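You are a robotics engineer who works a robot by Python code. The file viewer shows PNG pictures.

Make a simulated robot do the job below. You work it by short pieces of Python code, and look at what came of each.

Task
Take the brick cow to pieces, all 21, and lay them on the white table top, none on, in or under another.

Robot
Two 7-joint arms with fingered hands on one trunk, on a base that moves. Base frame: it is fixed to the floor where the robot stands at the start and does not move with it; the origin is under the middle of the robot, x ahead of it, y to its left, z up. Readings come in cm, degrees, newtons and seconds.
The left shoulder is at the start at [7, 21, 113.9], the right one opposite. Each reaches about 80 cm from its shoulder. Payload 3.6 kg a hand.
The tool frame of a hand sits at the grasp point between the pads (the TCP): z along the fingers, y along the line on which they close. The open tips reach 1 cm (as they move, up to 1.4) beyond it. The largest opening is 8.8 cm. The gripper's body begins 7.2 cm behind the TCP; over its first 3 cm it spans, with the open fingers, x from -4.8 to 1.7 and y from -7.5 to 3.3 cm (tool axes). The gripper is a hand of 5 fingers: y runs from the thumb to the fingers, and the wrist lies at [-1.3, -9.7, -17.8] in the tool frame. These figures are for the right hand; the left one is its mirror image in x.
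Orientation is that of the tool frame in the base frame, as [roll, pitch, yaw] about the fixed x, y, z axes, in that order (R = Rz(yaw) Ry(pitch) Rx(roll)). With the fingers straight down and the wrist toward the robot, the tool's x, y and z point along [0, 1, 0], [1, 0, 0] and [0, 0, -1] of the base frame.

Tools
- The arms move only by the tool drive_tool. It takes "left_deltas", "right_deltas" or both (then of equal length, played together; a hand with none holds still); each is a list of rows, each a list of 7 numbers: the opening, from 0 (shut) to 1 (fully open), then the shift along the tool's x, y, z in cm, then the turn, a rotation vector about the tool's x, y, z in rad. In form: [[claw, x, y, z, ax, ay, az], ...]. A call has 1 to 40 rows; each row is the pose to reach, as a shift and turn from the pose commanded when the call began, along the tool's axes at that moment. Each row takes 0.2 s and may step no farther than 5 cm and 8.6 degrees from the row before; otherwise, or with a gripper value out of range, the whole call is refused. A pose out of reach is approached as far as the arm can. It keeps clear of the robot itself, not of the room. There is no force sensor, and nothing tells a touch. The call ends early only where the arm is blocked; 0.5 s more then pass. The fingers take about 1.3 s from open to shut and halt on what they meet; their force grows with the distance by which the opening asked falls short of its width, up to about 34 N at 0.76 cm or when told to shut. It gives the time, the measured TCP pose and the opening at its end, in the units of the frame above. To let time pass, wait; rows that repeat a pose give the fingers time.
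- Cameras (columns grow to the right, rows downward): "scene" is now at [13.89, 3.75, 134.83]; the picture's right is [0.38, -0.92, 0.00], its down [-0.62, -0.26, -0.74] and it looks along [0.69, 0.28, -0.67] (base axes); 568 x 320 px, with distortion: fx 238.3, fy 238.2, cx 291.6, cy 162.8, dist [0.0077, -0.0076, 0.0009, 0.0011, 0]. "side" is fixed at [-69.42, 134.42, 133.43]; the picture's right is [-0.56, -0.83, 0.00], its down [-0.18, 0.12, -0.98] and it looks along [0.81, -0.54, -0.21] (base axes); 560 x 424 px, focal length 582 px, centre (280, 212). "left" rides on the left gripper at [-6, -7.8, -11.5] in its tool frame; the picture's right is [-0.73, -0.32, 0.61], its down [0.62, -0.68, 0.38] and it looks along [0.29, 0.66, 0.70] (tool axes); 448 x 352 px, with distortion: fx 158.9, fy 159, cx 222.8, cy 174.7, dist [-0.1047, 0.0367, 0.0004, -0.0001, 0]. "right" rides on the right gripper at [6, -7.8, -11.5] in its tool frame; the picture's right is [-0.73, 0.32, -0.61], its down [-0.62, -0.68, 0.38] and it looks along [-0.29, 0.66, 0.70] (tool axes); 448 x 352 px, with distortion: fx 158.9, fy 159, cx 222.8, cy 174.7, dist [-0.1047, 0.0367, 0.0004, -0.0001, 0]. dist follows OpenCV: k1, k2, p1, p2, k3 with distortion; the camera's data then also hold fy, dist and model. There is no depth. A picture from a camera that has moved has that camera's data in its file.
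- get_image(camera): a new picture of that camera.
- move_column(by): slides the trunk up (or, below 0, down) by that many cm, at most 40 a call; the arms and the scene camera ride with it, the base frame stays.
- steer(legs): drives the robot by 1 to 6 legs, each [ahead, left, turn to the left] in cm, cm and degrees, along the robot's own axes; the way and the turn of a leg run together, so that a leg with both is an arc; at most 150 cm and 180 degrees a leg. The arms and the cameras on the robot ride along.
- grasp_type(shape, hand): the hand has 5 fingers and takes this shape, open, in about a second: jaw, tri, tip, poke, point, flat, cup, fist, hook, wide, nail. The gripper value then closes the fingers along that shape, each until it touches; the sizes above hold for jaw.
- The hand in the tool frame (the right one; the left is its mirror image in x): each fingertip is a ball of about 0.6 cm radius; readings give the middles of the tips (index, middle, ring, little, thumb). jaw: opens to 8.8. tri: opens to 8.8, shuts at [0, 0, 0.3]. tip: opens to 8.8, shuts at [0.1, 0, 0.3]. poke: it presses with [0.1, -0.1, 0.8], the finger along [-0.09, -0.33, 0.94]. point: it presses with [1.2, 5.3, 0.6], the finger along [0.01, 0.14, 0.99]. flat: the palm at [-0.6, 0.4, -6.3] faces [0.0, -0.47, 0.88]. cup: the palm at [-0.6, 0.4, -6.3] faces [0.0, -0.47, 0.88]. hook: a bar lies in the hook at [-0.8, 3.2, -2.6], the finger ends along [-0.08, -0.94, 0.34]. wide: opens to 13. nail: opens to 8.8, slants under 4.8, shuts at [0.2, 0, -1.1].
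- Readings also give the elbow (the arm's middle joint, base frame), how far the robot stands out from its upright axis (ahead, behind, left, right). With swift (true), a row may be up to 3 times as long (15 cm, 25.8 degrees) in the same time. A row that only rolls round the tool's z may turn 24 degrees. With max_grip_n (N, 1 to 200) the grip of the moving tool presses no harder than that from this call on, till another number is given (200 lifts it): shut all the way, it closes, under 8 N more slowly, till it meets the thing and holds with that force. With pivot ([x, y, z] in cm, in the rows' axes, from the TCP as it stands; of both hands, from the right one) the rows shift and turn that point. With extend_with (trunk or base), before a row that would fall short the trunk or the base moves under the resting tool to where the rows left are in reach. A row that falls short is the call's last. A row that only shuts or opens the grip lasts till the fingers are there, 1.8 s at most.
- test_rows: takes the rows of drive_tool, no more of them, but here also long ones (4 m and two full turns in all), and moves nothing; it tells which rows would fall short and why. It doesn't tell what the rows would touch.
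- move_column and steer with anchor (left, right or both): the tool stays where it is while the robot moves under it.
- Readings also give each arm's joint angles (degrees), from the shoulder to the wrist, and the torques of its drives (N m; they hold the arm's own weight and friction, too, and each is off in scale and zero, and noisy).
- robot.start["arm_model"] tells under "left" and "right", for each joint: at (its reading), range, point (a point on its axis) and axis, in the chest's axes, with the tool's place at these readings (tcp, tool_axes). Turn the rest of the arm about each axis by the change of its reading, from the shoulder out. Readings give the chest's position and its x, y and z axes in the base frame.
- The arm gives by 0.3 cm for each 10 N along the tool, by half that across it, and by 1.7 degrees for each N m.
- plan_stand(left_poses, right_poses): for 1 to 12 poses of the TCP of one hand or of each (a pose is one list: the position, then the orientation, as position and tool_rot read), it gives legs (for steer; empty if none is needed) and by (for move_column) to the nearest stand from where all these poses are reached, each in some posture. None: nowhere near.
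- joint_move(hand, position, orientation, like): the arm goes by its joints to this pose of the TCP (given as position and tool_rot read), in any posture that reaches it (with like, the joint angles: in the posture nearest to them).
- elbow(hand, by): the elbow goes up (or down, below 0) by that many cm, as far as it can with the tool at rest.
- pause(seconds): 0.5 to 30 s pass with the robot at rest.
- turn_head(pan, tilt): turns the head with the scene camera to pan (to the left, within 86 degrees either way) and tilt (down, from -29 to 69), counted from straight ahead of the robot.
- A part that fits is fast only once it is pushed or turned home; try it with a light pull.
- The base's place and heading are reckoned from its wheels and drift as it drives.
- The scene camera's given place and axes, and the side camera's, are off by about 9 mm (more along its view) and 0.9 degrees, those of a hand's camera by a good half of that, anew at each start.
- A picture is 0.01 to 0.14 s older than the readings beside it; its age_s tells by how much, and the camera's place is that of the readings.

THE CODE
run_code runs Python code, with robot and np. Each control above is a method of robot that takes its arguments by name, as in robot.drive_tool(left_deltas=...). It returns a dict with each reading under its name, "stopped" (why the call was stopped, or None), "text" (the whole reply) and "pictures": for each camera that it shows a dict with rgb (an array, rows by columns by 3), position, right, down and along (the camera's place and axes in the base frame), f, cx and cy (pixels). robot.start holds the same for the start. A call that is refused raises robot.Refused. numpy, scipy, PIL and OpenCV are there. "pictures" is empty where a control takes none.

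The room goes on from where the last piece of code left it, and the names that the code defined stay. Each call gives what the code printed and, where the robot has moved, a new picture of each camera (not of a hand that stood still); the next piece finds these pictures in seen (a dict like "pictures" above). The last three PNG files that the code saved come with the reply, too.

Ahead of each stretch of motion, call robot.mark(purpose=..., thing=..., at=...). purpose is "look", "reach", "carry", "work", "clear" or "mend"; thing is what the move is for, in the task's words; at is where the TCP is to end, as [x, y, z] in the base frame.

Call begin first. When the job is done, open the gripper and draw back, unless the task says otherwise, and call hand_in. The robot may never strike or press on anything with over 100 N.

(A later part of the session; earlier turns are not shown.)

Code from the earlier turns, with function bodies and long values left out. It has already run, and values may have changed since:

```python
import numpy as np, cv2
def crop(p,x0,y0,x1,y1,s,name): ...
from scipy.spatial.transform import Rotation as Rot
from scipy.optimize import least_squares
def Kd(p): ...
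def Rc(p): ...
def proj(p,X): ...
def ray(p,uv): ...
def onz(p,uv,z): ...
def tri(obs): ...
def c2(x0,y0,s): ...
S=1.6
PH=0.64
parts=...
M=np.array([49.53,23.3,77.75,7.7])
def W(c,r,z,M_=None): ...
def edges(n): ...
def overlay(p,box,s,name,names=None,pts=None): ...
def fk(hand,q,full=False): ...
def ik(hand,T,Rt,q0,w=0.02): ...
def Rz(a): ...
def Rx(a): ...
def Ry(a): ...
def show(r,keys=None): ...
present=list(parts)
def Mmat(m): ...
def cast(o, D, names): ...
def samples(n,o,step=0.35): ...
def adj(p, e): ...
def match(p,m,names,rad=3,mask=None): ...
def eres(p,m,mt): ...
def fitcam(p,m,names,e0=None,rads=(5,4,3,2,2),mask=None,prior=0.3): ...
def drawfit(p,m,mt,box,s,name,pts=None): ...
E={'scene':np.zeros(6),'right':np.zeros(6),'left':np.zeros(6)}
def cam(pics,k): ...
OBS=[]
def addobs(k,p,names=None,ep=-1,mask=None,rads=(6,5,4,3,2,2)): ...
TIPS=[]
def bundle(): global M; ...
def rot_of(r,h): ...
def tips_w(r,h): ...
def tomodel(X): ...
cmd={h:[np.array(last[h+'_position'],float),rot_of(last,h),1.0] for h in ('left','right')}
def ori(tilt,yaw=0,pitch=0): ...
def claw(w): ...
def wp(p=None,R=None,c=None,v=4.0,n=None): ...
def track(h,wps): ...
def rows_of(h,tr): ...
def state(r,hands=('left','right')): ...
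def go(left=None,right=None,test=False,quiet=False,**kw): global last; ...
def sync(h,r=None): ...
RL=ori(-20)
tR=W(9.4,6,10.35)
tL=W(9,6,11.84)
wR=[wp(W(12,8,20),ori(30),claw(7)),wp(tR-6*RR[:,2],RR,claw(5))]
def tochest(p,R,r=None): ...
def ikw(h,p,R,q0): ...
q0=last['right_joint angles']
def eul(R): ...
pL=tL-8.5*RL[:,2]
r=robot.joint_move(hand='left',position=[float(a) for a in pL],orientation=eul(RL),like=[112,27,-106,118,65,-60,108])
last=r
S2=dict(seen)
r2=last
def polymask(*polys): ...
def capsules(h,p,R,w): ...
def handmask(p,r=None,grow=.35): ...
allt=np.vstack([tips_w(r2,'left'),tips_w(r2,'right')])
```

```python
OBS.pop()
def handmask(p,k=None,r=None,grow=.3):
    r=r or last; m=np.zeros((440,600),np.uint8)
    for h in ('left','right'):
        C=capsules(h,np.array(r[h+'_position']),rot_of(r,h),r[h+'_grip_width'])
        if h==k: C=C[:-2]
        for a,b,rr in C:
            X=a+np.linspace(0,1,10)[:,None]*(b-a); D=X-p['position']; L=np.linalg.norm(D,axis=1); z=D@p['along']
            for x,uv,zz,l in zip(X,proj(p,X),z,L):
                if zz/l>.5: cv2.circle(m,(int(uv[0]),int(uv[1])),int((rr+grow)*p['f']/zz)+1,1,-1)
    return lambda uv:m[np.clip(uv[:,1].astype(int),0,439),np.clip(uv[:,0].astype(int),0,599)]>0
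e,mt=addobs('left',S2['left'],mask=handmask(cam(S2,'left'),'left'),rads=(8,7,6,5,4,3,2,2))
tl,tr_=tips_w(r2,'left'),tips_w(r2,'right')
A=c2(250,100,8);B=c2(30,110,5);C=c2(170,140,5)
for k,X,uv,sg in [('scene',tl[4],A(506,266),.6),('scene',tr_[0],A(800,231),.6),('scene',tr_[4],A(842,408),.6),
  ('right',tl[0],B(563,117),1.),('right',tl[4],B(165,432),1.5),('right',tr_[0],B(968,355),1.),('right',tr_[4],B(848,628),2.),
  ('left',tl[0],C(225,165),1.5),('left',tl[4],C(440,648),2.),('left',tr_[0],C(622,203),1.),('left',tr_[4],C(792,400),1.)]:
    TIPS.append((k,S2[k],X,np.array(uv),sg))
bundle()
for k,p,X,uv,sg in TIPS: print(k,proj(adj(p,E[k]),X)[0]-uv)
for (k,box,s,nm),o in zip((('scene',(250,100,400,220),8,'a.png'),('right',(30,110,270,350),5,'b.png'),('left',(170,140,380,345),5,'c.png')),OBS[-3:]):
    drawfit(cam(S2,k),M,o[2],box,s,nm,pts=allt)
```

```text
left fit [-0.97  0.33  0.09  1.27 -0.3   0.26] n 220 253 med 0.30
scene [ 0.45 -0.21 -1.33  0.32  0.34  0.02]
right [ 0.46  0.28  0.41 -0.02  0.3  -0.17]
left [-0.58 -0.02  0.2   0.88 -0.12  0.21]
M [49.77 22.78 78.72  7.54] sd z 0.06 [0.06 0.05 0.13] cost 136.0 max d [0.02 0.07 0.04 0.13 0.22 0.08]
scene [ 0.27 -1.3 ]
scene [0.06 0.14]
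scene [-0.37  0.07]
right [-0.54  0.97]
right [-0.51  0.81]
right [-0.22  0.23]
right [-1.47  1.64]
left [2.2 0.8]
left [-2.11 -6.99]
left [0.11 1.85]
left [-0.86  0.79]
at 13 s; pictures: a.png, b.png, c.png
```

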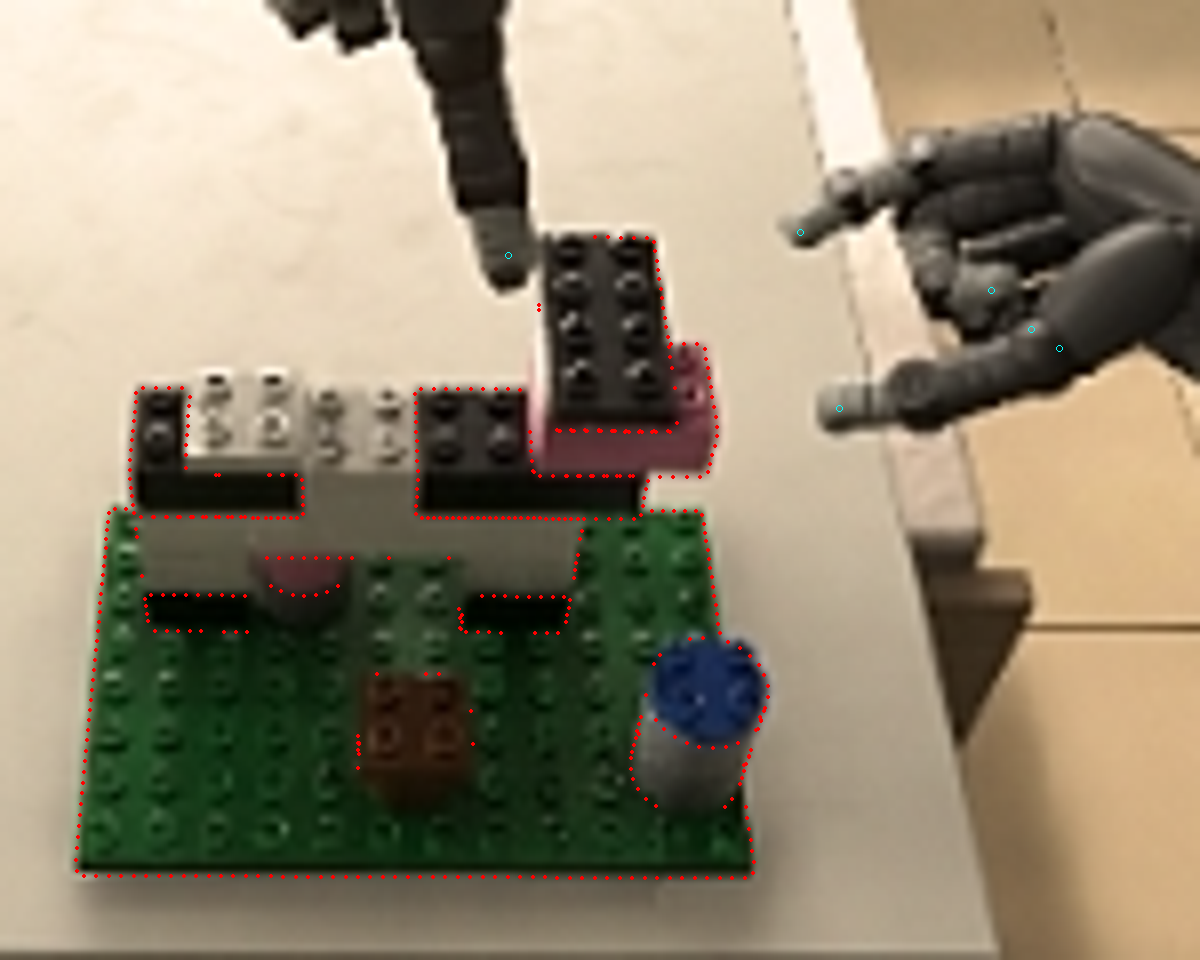

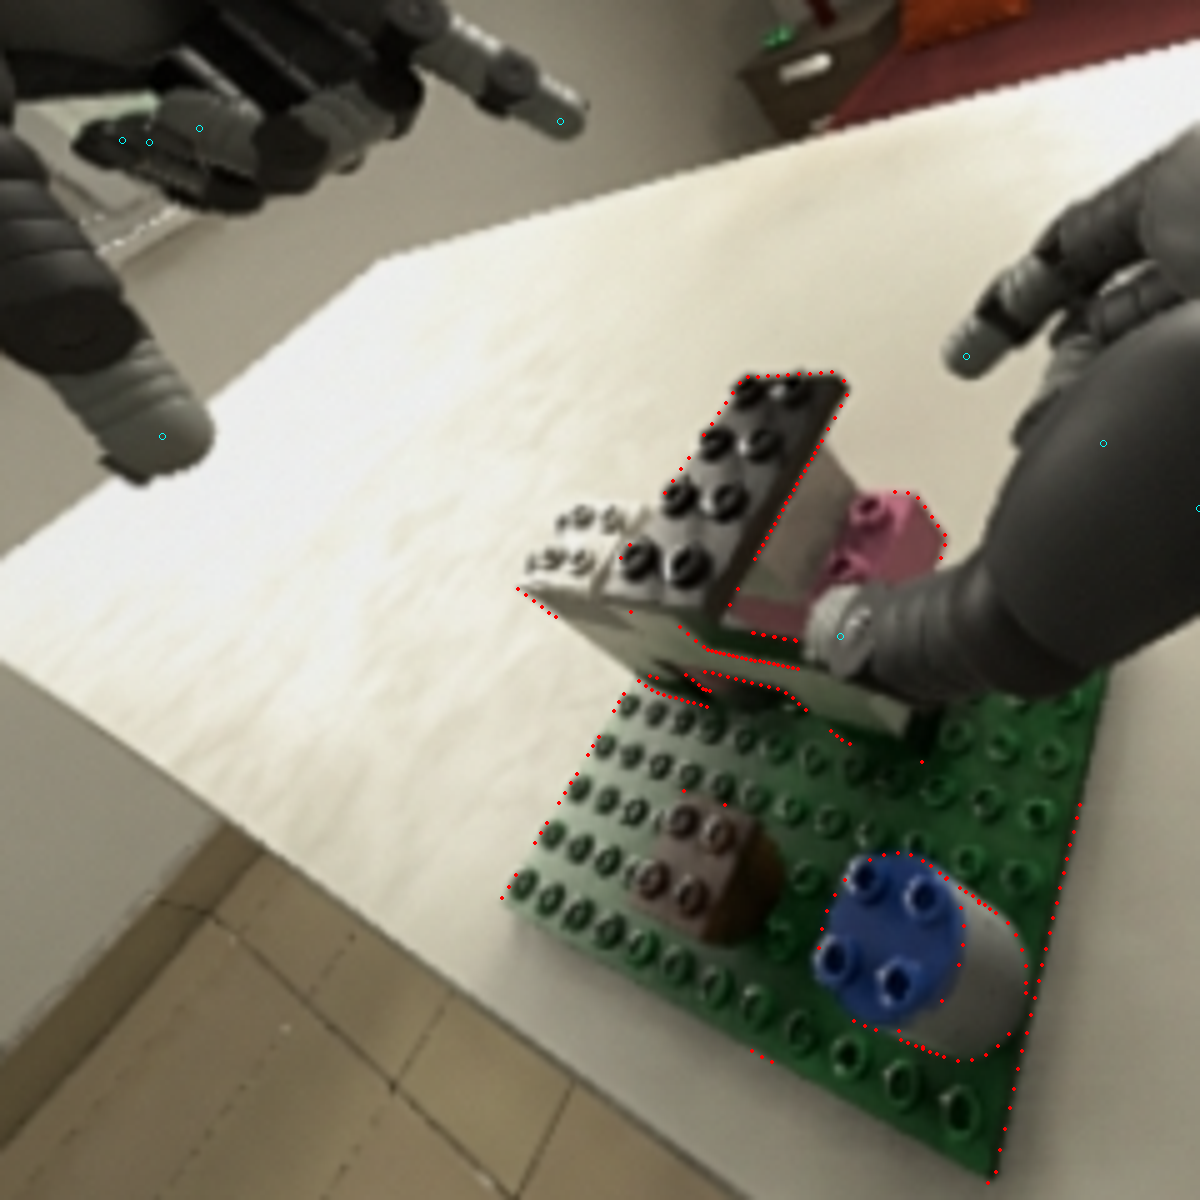

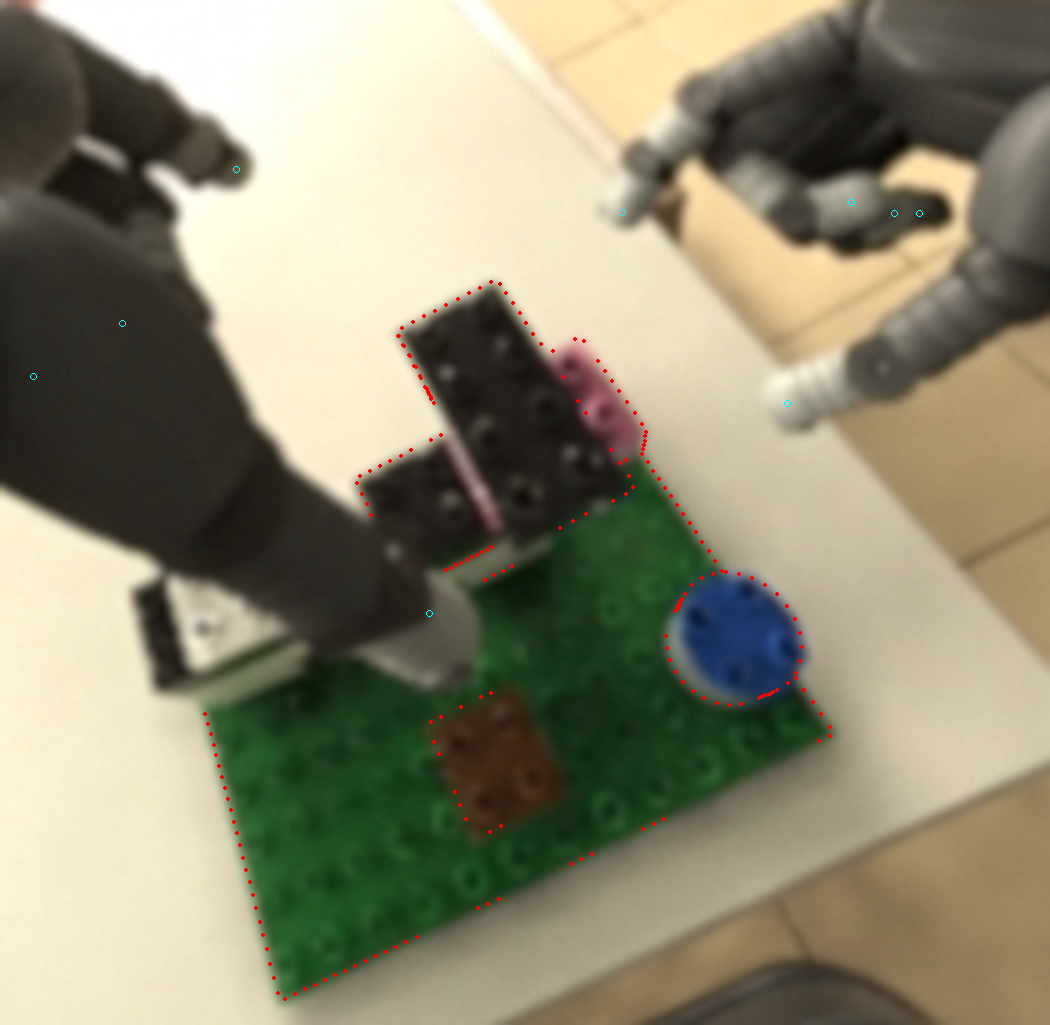

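```python
pR=np.array(r2['right_position']);RRm=rot_of(r2,'right')
for nm,a,b in [('idx DIP',(845,190),(643,160)),('idx PIP',(915,160),(700,97)),('idx MCP',(1080,150),(890,30)),('mid DIP',(935,275),(792,213)),('mid PIP',(915,225),(722,158)),('th IP',(913,385),(880,368)),('th MCP',(1050,340),(985,275))]:
    X,er=tri([(cam(S2,'scene'),A(*a)),(cam(S2,'left'),C(*b))]); print(nm,RRm.T@(X-pR),er)
pLm=np.array(r2['left_position']);RLm=rot_of(r2,'left')
for nm,b in [('idx DIP',(512,78)),('idx PIP',(415,15)),('mid DIP',(290,155)),('mid PIP',(390,95)),('th IP',(70,320))]:
    v=RLm.T@ray(cam(S2,'right'),[B(*b)])[0]; o=RLm.T@(cam(S2,'right')['position']-pLm); x=1.0 if 'mid' in nm else 0
    print('L',nm,o+v*(x-o[0])/v[0])
print(r2['right_fingertips'],r2['left_fingertips'])
crop(S2['scene'],340,100,500,190,7,'a.png');crop(S2['left'],280,125,448,240,7,'b.png');crop(S2['right'],0,55,160,215,7,'c.png')
```

```text
idx DIP [ 0.42  3.7  -1.12] [array([-0.1,  0. ]), array([ 0.1, -0.1])]
idx PIP [ 0.55  3.91 -3.18] [array([ 0.5, -0.4]), array([-0.5,  0.8])]
idx MCP [ 1.53  1.47 -6.95] [array([ 0.4, -0.4]), array([-0.4,  0.9])]
mid DIP [-0.03  0.19 -2.78] [array([ 0.1, -0. ]), array([-0.1,  0.1])]
mid PIP [-0.74  2.81 -2.62] [array([ 0.1, -0. ]), array([-0.1,  0.1])]
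th IP [ 0.83 -3.85 -1.65] [array([ 0.2, -0.1]), array([-0.3,  0.2])]
th MCP [ 0.42 -3.39 -4.69] [array([-1. ,  0.6]), array([ 1.5, -1.6])]
L idx DIP [ 0.    4.88 -1.18]
L idx PIP [ 0.    4.38 -3.44]
L mid DIP [ 1.    0.47 -2.7 ]
L mid PIP [ 1.    3.01 -2.64]
L th IP [ 0.   -4.28 -1.99]
[[0.01, 3.09, 0.27], [-0.7, -0.26, -3.97], [-2.18, -0.64, -4.65], [-3.11, -0.73, -5.19], [-0.01, -3.25, 0.28]] [[-0.05, 4.84, 0.26], [0.82, -0.3, -3.87], [2.12, -0.6, -4.59], [2.95, -0.6, -5.19], [-0.01, -5.0, 0.13]]
at 13 s; pictures: a.png, b.png, c.png
```

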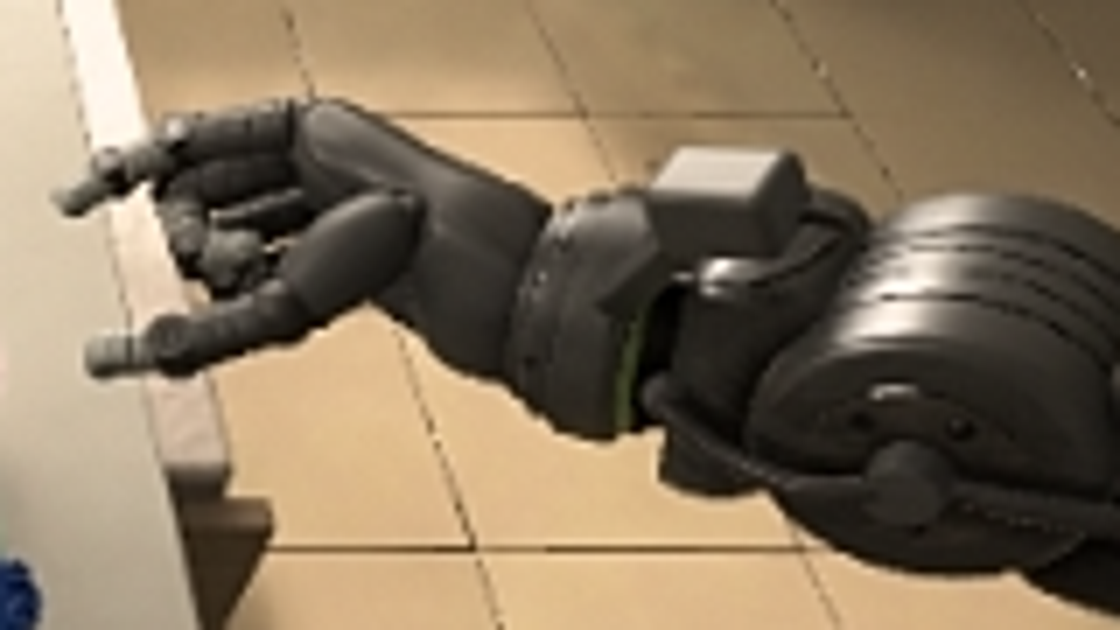

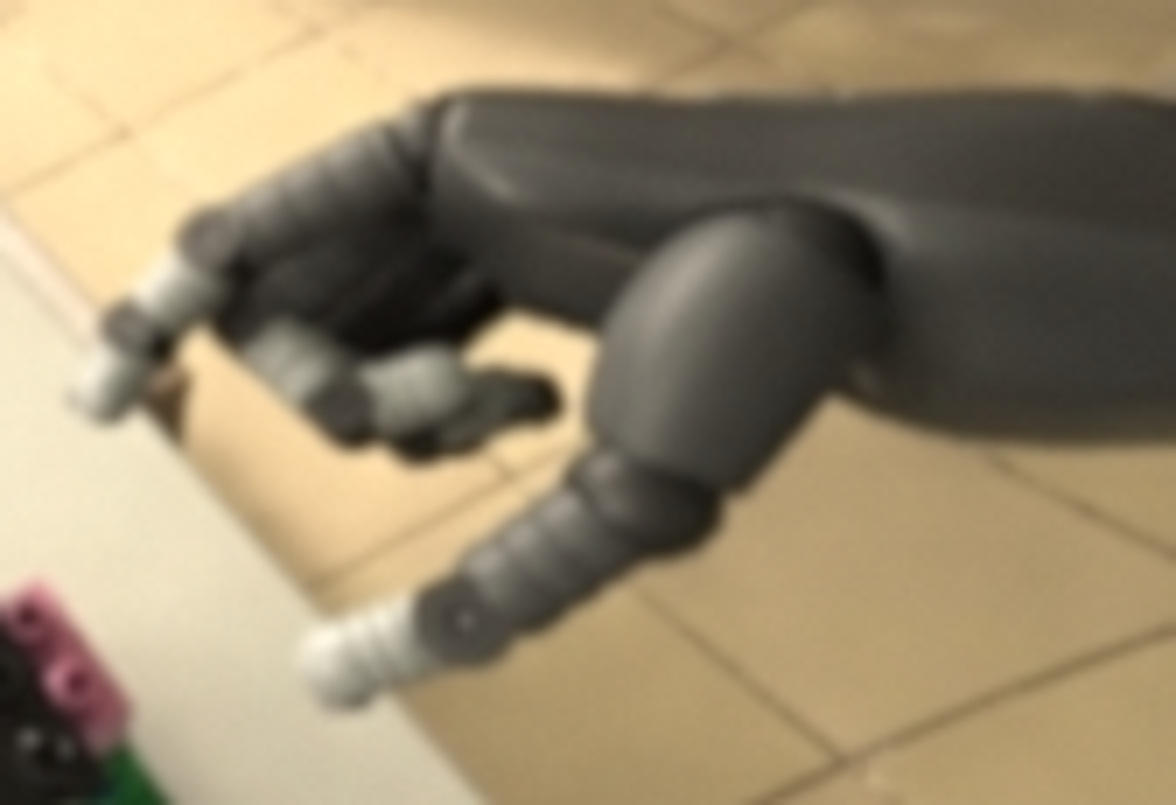

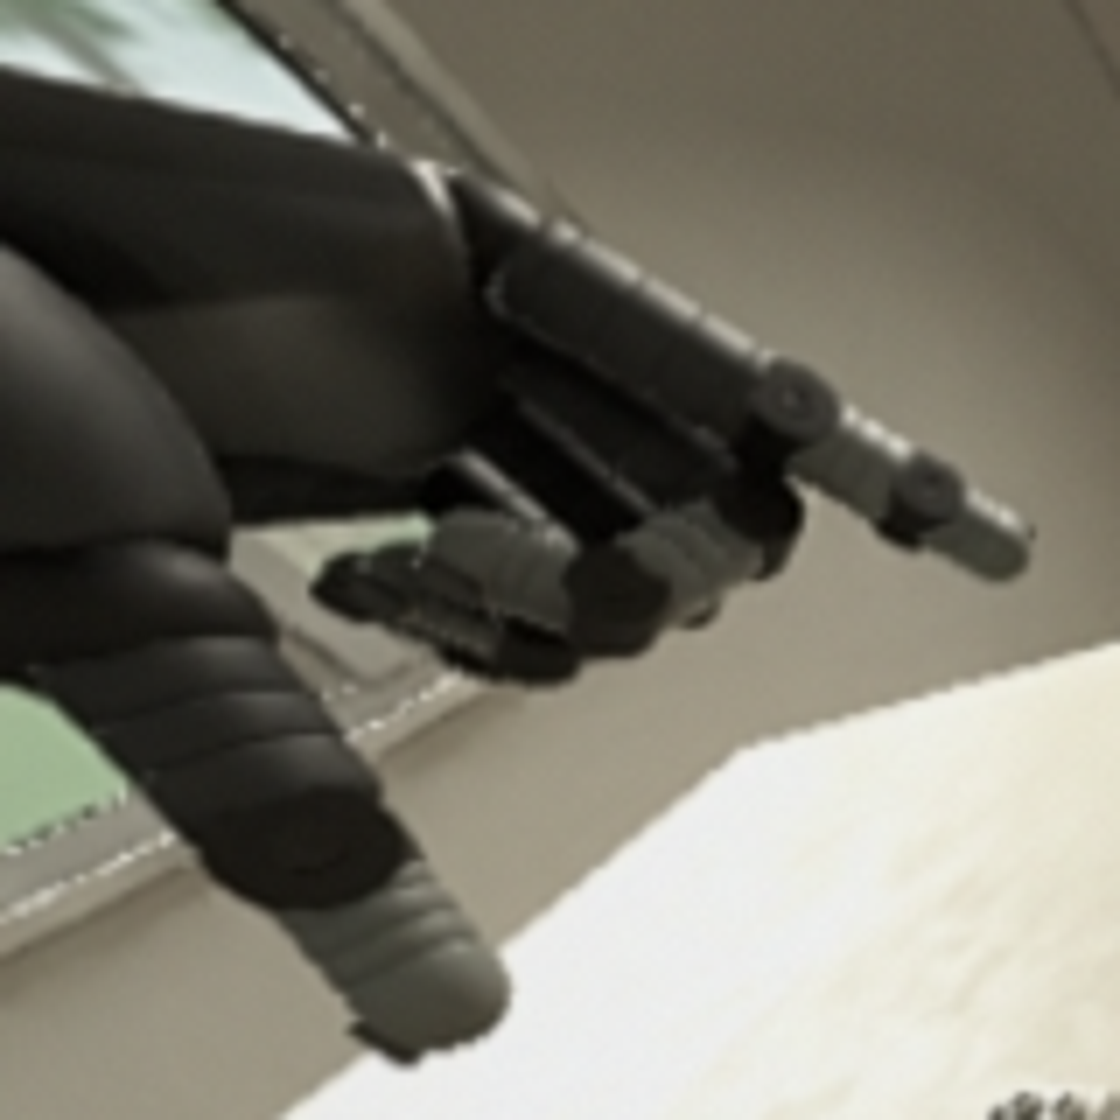

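```python
def capsules(h,p,R,w):
    s=1 if h=='right' else -1; a=w/2+.65
    iD=(0,min(a+.65,2.1+a*.55),-1.15-.0);iP=(.1,2.9+a*.31,-3.25);tI=(0,-(2.9+a*.29),-1.75-.05*(a-3));tM=(0,-(2.7+a*.25),-4.8)
    if a<3.1: tI=(0,-(a+.7+.15*(3.1-a)),-1.65)
    C=[((0,a-.05,.3),iD,.58),(iD,iP,.62),(iP,(.6,2.0,-7.2),.8),
       ((0,-a-.05,.3),tI,.72),(tI,tM,.85),(tM,(0,-2.6,-8.5),1.4),
       ((-.75,-.27,-3.9),(-.8,.3,-2.7),.68),((-.8,.3,-2.7),(-1.1,2.9,-2.65),.7),((-1.1,2.9,-2.65),(-1.0,2.2,-7.2),.8),
       ((-2.15,-.6,-4.6),(-2.25,0,-3.3),.62),((-2.25,0,-3.3),(-2.55,2.4,-3.3),.68),((-2.55,2.4,-3.3),(-2.5,1.9,-7.5),.75),
       ((-3.05,-.65,-5.2),(-3.4,.3,-4.0),.55),((-3.4,.3,-4.0),(-3.9,1.6,-4.6),.62),((-3.9,1.6,-4.6),(-3.9,1.2,-8),.75),
       ((-3.3,1,-8),(-3,-4,-11.5),1.4),((5.8,-8.2,-12.3),(6,-9.3,-13.6),2.0),
       ((-1.3,-1,-9.5),(-1.3,-5,-12.5),2.8),((-1.3,-6.5,-13.8),(-1.3,-9.7,-17.8),4.2)]
    f=lambda x:p+R@(np.array(x,float)*[s,1,1])
    return [(f(x),f(y),r) for x,y,r in C]
CN='i3 i2 i1 t3 t2 t1 m3 m2 m1 r3 r2 r1 l3 l2 l1 heel cam palm wrist'.split()
def balls(h,p,R,w):
    C=capsules(h,p,R,w); t=np.linspace(0,1,9)[:,None]
    return np.vstack([a+t*(b-a) for a,b,r in C]),np.repeat([r for a,b,r in C],9),np.repeat(np.arange(len(C)),9)
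def sdf(n,Xm):
    c0,c1,r0,r1,z0,z1,rd=parts[n]; ds=[]
    for ins,zt in ((0,0),(.32,.34)):
        lo=np.array([c0*S+ins,r0*S+ins,z0]);hi=np.array([c1*S-ins,r1*S-ins,z1+zt]); q=abs(Xm-(lo+hi)/2)-(hi-lo)/2
        if rd: q=np.c_[np.linalg.norm((Xm-(lo+hi)/2)[:,:2],axis=1)-S,q[:,2]]
        ds.append(np.linalg.norm(np.maximum(q,0),axis=1)+np.minimum(q.max(1),0))
    return np.minimum(*ds)
LAID={}
def clear(h,p,R,w,skip=(),names=None,top=3):
    X,r,i=balls(h,p,R,w); Xm=(X-M[:3])@Mmat(M); out=[]
    for n in (present if names is None else names):
        d=sdf(n,Xm)-r
        if n in skip: d[(i==0)|(i==3)]=9
        out.append((round(float(d.min()),2),n,CN[i[d.argmin()]]))
    d=Xm[:,2]+PH-r; out.append((round(float(d.min()),2),'table',CN[i[d.argmin()]]))
    for n,(c,hs) in LAID.items():
        q=abs((X-c)@Mmat(M))-hs; d=np.linalg.norm(np.maximum(q,0),axis=1)-r; out.append((round(float(d.min()),2),'laid '+n,CN[i[d.argmin()]]))
    return sorted(out)[:top]
def clear2(a,b):
    X,r,i=balls('left',*a);Y,s,j=balls('right',*b); D=np.linalg.norm(X[:,None]-Y[None],axis=2)-r[:,None]-s[None]; k=np.unravel_index(D.argmin(),D.shape)
    return round(float(D.min()),2),CN[i[k[0]]],CN[j[k[1]]],'cams',round(float(D[i==16][:,j==16].min()),1)
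GP=np.array([0,-.07,.3])
def grip(c,r,z,tilt,yaw=0,pitch=0):
    R=ori(tilt,yaw,pitch); return W(c,r,z)-R@GP,R
gR=grip(9.5,6,10.25,68); gL=grip(9,6,11.82,-20)
for w in (5,3.2): print('R',clear('right',*gR,w,skip=['head','pink'] if w<4 else []))
for w in (8,6.4): print('L',clear('left',*gL,w,skip=['ears']))
print(clear2((*gL,8),(*gR,4.6)),clear2((*gL,6.4),(*gR,3.2)))
_=go([wp(gL[0]-2*gL[1][:,2],gL[1],claw(7.8),v=2.5),wp(gL[0],v=1)],[wp(gR[0]-2*gR[1][:,2],gR[1],claw(4.6),v=2),wp(gR[0],v=1)],test=True)
```

```text
R [(0.21, 'ears', 't3'), (0.44, 'pink', 'm2'), (0.81, 'head', 't3')]
R [(0.16, 'ears', 't3'), (0.44, 'pink', 'm2'), (0.85, 'head', 'i2')]
L [(1.0, 'ears', 't2'), (1.82, 'head', 'm2'), (3.04, 'pink', 't3')]
L [(0.82, 'ears', 't2'), (1.53, 'head', 't3'), (2.43, 'pink', 't3')]
(0.98, 't3', 't3', 'cams', 6.6) (0.9, 't3', 't3', 'cams', 6.6)
5 rows: every row is in reach
left fingertips at the last pose, as now bent (base frame): [[66.1, 10.5, 90.6], [60.7, 11.9, 94.2], [60.2, 13.3, 94.4], [59.9, 14.3, 94.7], [56.3, 9.2, 90.7]]
right fingertips at the last pose, as now bent (base frame): [[64.4, 9.3, 89.0], [61.5, 4.8, 89.9], [61.4, 3.6, 88.9], [61.4, 2.6, 88.2], [58.1, 8.5, 89.0]]
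at 13 s; pictures: scene, side
```

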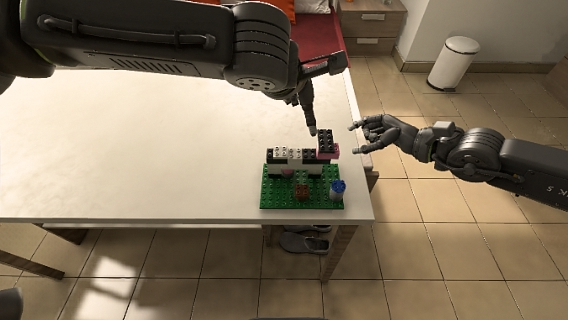

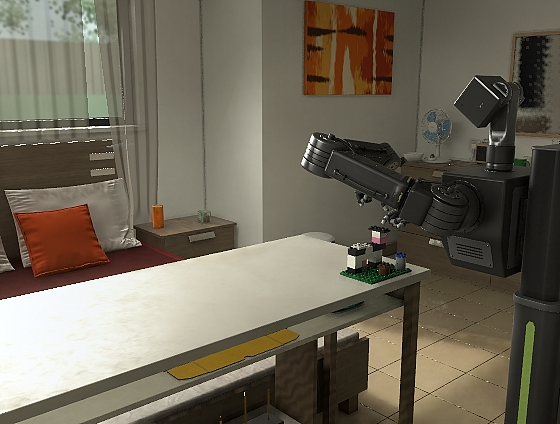

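```python
robot.mark(purpose="reach",thing="cow's ear plate and head brick",at=list(gL[0]))
r=go([wp(gL[0]-2*gL[1][:,2],gL[1],claw(7.8),v=2.5),wp(gL[0],v=1)],[wp(gR[0]-2*gR[1][:,2],gR[1],claw(4.6),v=2),wp(gR[0],v=1)])
def look(ks=('scene','right','left'),fit=True,ctr=None,half=9,pics=None,names=None):
    global PIC
    PIC={k:(robot.get_image(camera=k)['pictures'][k] if pics is None else pics[k]) for k in ks}
    allt=np.vstack([tips_w(last,'left')[[0,4]],tips_w(last,'right')[[0,4]]]); ctr=W(6,4,3) if ctr is None else ctr
    for k,nm in zip(ks,('a.png','b.png','c.png')):
        p=cam(PIC,k); mt=None
        if fit:
            try:
                mk=handmask(p,k); m,mt,rs=fitM(p,mk,names); print(k,'dM(u,v,z)',(m[:3]-M[:3])@Mmat(M)+0,'yaw %.2f'%(m[3]-M[3]),'n',len(rs),'med %.2f'%np.median(abs(rs)))
            except Exception as ex: print(k,'no fit',repr(ex)[:60])
        uv=proj(p,ctr)[0]; hp=int(min(150,half*p['f']/max(4,(ctr-p['position'])@p['along']))); s=max(2,int(900/(2*hp)))
        box=(int(uv[0])-hp,int(uv[1])-hp,int(uv[0])+hp,int(uv[1])+hp); drawfit(p,M,mt,box,s,nm,pts=allt)
def fitM(p,mk,names=None,rads=(5,4,3,2,2),m0=None):
    m=(M if m0 is None else m0).copy(); names=present if names is None else names
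    for rad in rads:
        mt=match(p,m,names,rad,mk)
        m=least_squares(lambda x:np.r_[eres(p,x,mt),(x-M)*[.3,.3,1,.3]],m,loss='cauchy',f_scale=max(.4,rad/5)).x
    return m,mt,eres(p,m,mt)
look(ctr=W(9,6,10),half=9)
for h in ('left','right'): print(h,tomodel(tips_w(last,h)[[0,4]]))
```

```text
!! None ["left joints allow a turn about the tool's z of: [60.0, -100.0]", "right joints allow a turn about the tool's z of: [150.0, -120.0]"]
left model [ 8.88  6.06 12.06] err(u,v,z) [-0.09  0.03 -0.04] rot [-0.  -0.1 -0.1] w 7.95 tips [-0.05, 4.47, 0.27] [-0.03, -4.54, 0.24] q [ 105.   19. -105.  114.   56.  -64.  114.] tau [11.46, 0.86, 6.13, -0.83, -0.37, 0.15, -0.05]
right model [ 9.75  6.03 10.44] err(u,v,z) [ 0.11 -0.03  0.08] rot [-0.3 -0.1 -0.2] w 4.53 tips [0.04, 2.9, 0.3] [0.07, -2.99, 0.32] q [  54.   67.  -73.  124. -134.   12.  -79.] tau [7.81, 3.17, 7.18, 3.14, 0.01, -0.48, -0.11]
scene dM(u,v,z) [-0.03  0.07  0.1 ] yaw -0.11 n 481 med 0.17
right dM(u,v,z) [ 0.02  0.   -0.  ] yaw -0.01 n 172 med 0.25
left dM(u,v,z) [-0.24  0.08 -0.01] yaw -0.04 n 200 med 0.32
left [[ 8.97  8.85 11.82]
 [ 8.94  3.22 11.84]]
right [[ 9.57  7.84 10.35]
 [ 9.54  4.16 10.4 ]]
at 15 s; pictures: scene, right, left, side, a.png, b.png, c.png
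```

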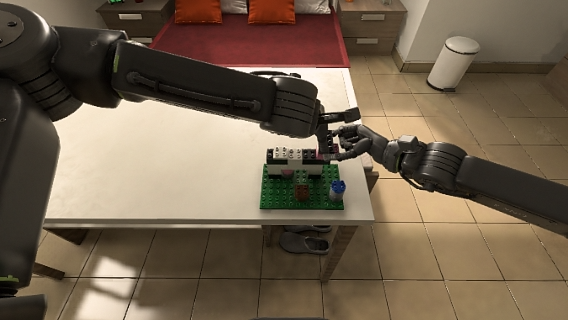

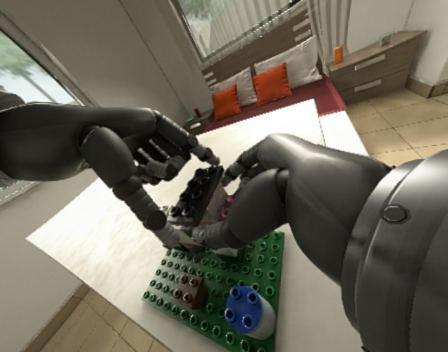

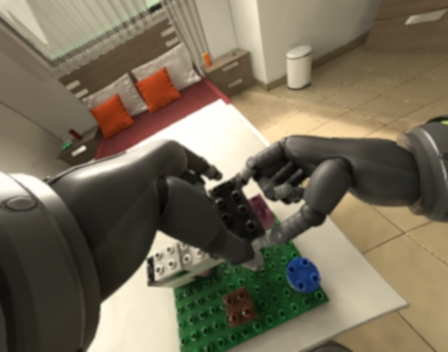

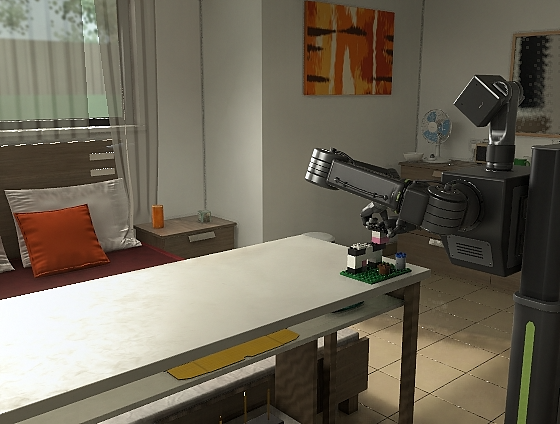

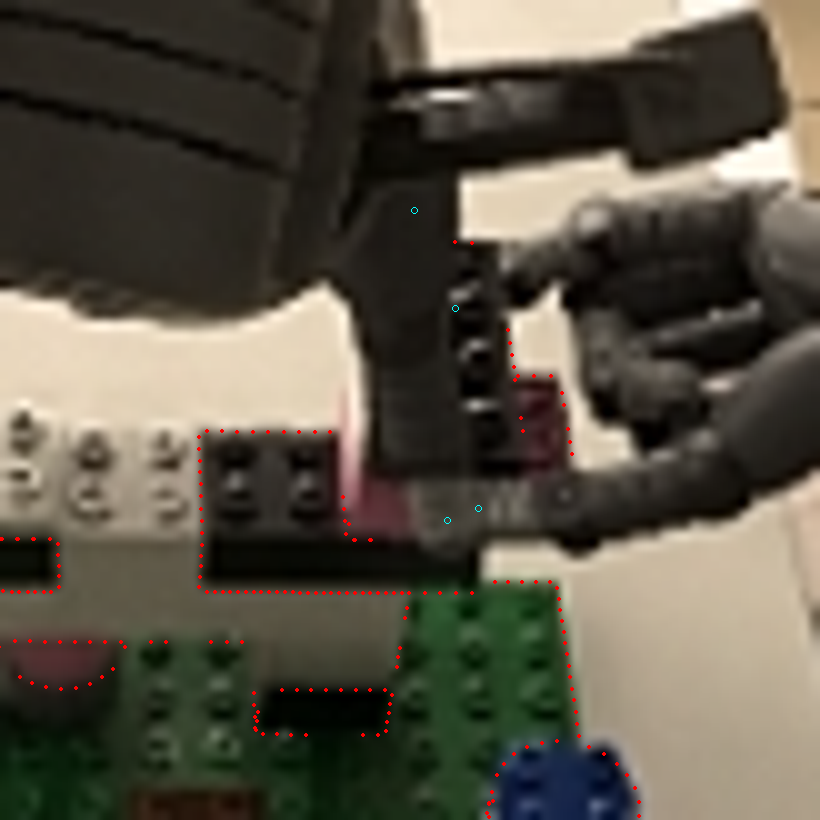

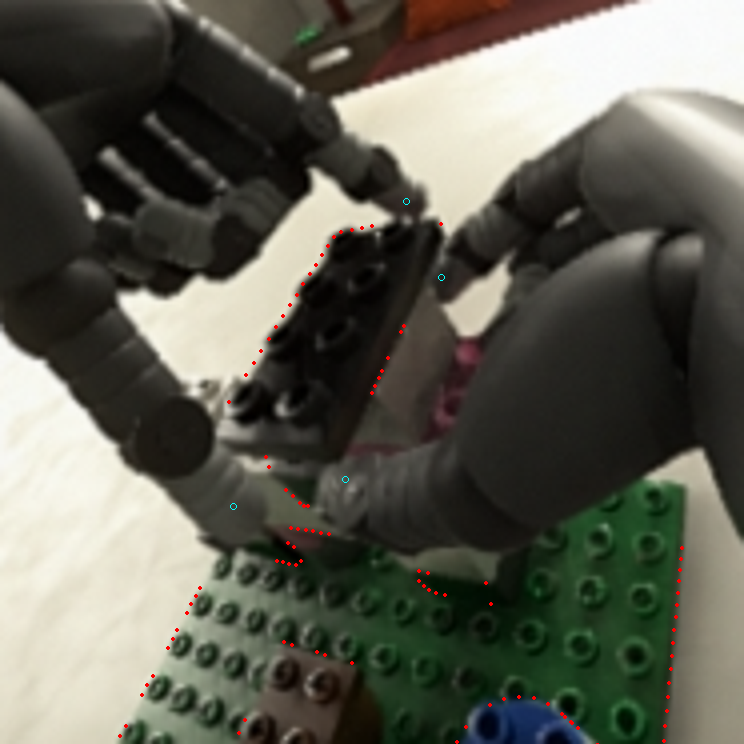

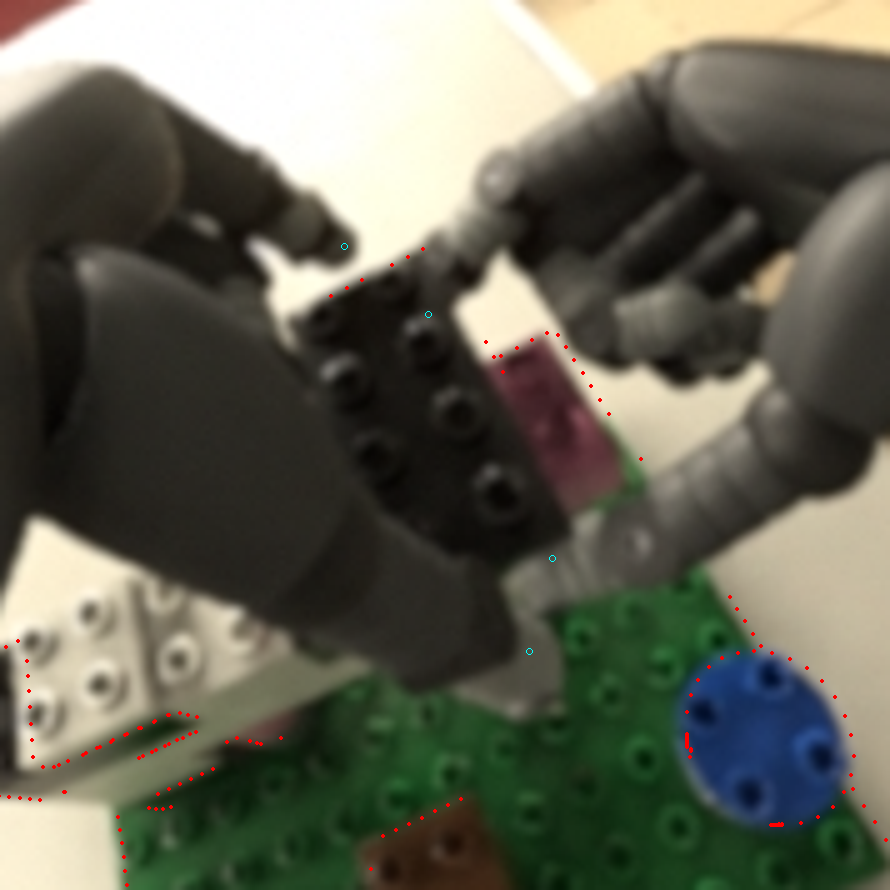

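```python
for k in ('scene','right','left'): addobs(k,PIC[k],mask=handmask(cam(PIC,k),k),rads=(5,4,3,2,2))
bundle()
_go=go
def go(left=None,right=None,test=False,quiet=False,**kw):
    global last
    trs={h:track(h,w) for h,w in (('left',left),('right',right)) if w}
    n=max(map(len,trs.values()))
    for h in trs: trs[h]+= [trs[h][-1]]*(n-len(trs[h]))
    args={h+'_deltas':rows_of(h,t) for h,t in trs.items()}
    if test:
        r=robot.test_rows(**args); t=[l for l in r['text'].split('\n') if 'fingertips at' not in l]; print(n,'rows:',t); return 'every row is in reach' in r['text']
    r=robot.drive_tool(**args,**kw); last=r
    for h in trs: cmd[h]=list(trs[h][-1])
    extra=[l for l in r['text'].split('\n') if not l.startswith(('clock','left_','right_','trunk tr','robot x','stands','chest','head pan')) and 'joints allow' not in l]
    if not quiet: state(r,trs)
    if r['stopped'] or extra:
        print('!!',r['stopped'],extra); raise RuntimeError('move cut short')
    return r
robot.mark(purpose="reach",thing="cow's ear plate and head brick",at=list(gL[0]))
r=go([wp(c=0)],[wp(c=0)],max_grip_n=25)
rg=r
look(ctr=W(9,6,10),half=9)
for h in ('left','right'): print(h,tomodel(tips_w(last,h)[[0,4]]))
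```

```text
scene fit [ 0.24  0.7   0.01  0.61 -0.22 -0.1 ] n 454 481 med 0.14
right fit [ 0.06  0.09 -0.08  0.32 -0.28 -0.01] n 156 178 med 0.23
left fit [ 0.35 -0.06 -0.06  0.01 -0.29  0.08] n 185 208 med 0.30
scene [ 0.46 -0.1  -1.3   0.44  0.31 -0.02]
right [ 0.47  0.27  0.44  0.03  0.21 -0.14]
left [-0.45 -0.04  0.18  0.9  -0.36  0.22]
M [49.81 22.83 78.72  7.54] sd z 0.05 [0.06 0.05 0.12] cost 214.7 max d [0.11 0.09 0.02 0.13 0.25 0.06]
left model [ 8.93  6.04 12.04] err(u,v,z) [-0.05  0.04 -0.06] rot [ 0.1 -0.2 -0.2] w 5.85 tips [0.17, 3.41, 0.35] [-0.1, -3.59, 0.26] q [ 105.   19. -105.  114.   56.  -64.  114.] tau [11.31, 1.73, 5.86, -0.58, -0.25, -0.14, -0.04]
right model [ 9.74  5.89 10.45] err(u,v,z) [ 0.06 -0.21  0.09] rot [-0.3 -0.2  0. ] w 2.32 tips [-0.04, 2.06, 0.3] [0.04, -1.81, 0.2] q [  54.   67.  -73.  124. -134.   12.  -79.] tau [8.37, 5.38, 6.55, 1.05, 0.1, -0.26, -0.16]
scene dM(u,v,z) [ 0.2  -0.34  0.12] yaw 1.37 n 507 med 0.17
right dM(u,v,z) [ 0.32 -0.38  0.08] yaw 1.50 n 191 med 0.25
left dM(u,v,z) [ 0.09 -0.38  0.04] yaw 1.48 n 206 med 0.29
left [[ 8.92  8.18 11.66]
 [ 9.04  3.8  11.83]]
right [[ 9.58  7.17 10.29]
 [ 9.61  4.76 10.42]]
at 17 s; pictures: scene, right, left, side, a.png, b.png, c.png
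```

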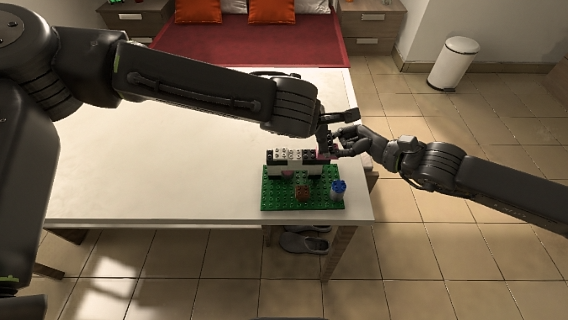

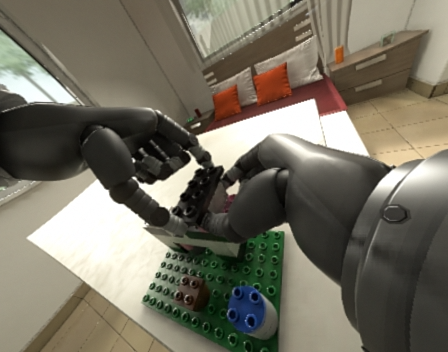

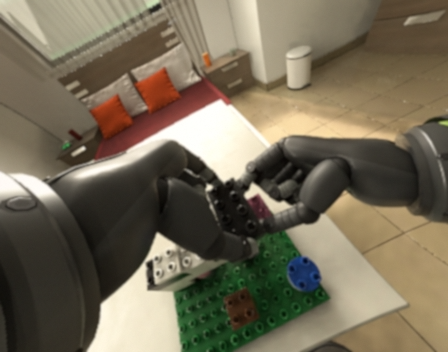

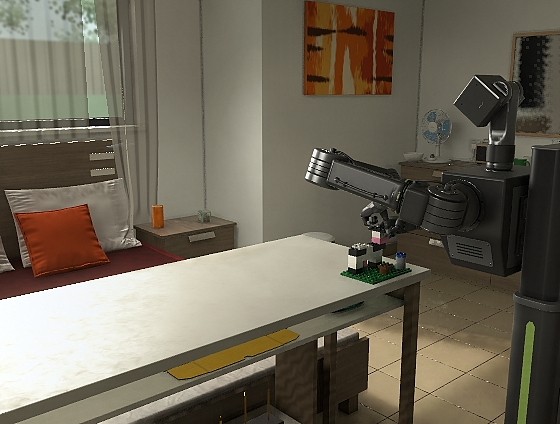

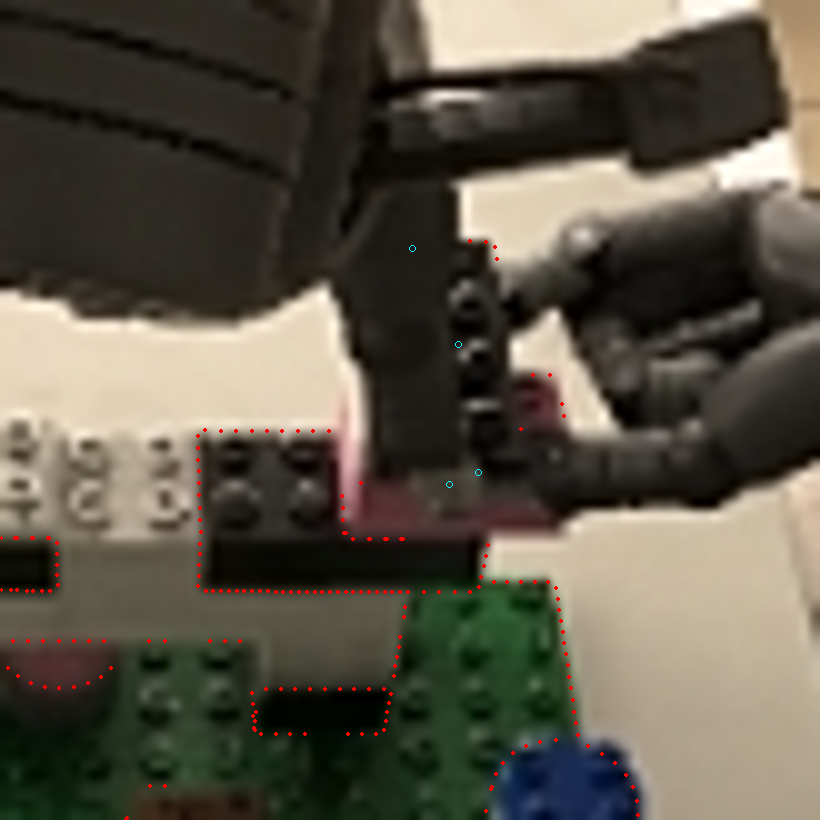

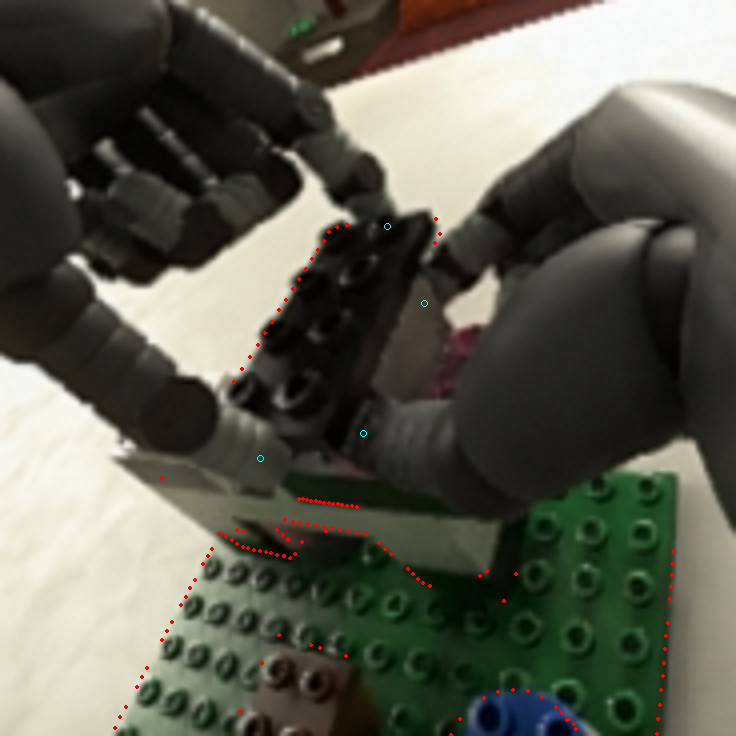

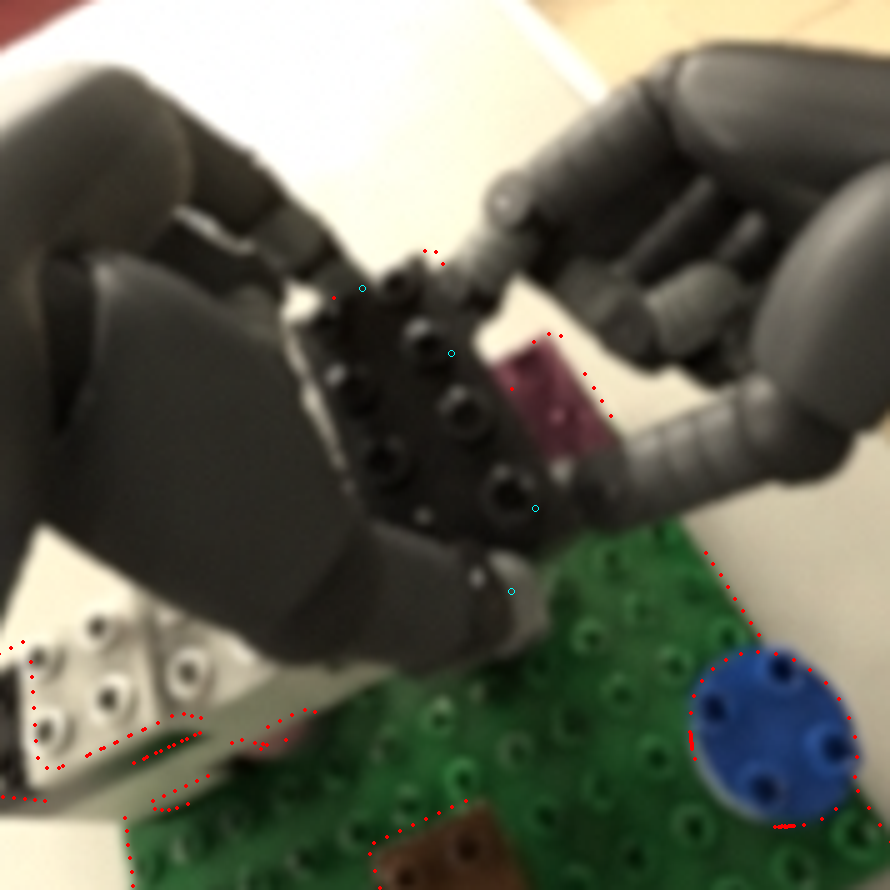

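```python
def force(h,r,ref):
    q=np.array(r[h+'_joint angles'],float); t,R=fk(h,q); J=[]
    for i in range(7):
        d=np.zeros(7);d[i]=.1; t2,R2=fk(h,q+d); J.append(np.r_[(t2-t)/100,Rot.from_matrix(R2@R.T).as_rotvec()]/np.radians(.1))
    J=np.array(J); dt=np.array(r[h+'_joint torques'])-np.array(ref[h+'_joint torques']); wt=1/np.array([.6,.6,.5,.5,.1,.1,.06])
    F=np.linalg.lstsq(J[:,:3]*wt[:,None],-dt*wt,rcond=None)[0]
    return (np.array(r['chest axes']).T@F)@Mmat(M)   # outside force on the hand in (u,v,z)
Z=np.array([0,0,1.])
robot.mark(purpose="work",thing="pull the ear plate off the cow's head",at=list(cmd['left'][0]+1.0*Z))
r=go([wp(cmd['left'][0]+0.7*Z,n=4)],[wp(cmd['right'][0]-0.3*Z,n=2)])
print('F',force('left',r,rg),force('right',r,rg))
look(ctr=W(9,6,10),half=9)
```

```text
left model [ 8.92  6.01 12.39] err(u,v,z) [-0.07 -0.01 -0.41] rot [-0.2 -0.1 -0. ] w 6.0 tips [0.17, 3.41, 0.35] [0.32, -3.69, 0.32] q [ 105.   18. -104.  114.   57.  -64.  114.] tau [15.31, 1.86, 9.78, -0.88, -0.87, 0.26, -0.01]
right model [ 9.77  6.   10.27] err(u,v,z) [ 0.1  -0.03  0.21] rot [0.  0.2 0.2] w 2.24 tips [0.11, 1.77, 0.29] [0.08, -1.91, 0.25] q [  53.   67.  -73.  123. -135.   12.  -79.] tau [5.29, 6.12, 4.19, -0.28, -0.16, 1.25, -0.22]
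F [  1.02   2.57 -10.43] [ 0.27 -2.29  7.53]
scene dM(u,v,z) [-0.09 -0.03  0.12] yaw -0.03 n 506 med 0.16
right dM(u,v,z) [-0.14 -0.14  0.11] yaw -0.13 n 212 med 0.21
left dM(u,v,z) [-0.04 -0.14  0.17] yaw -0.02 n 198 med 0.28
at 18 s; pictures: scene, left, side, a.png, b.png, c.png
```

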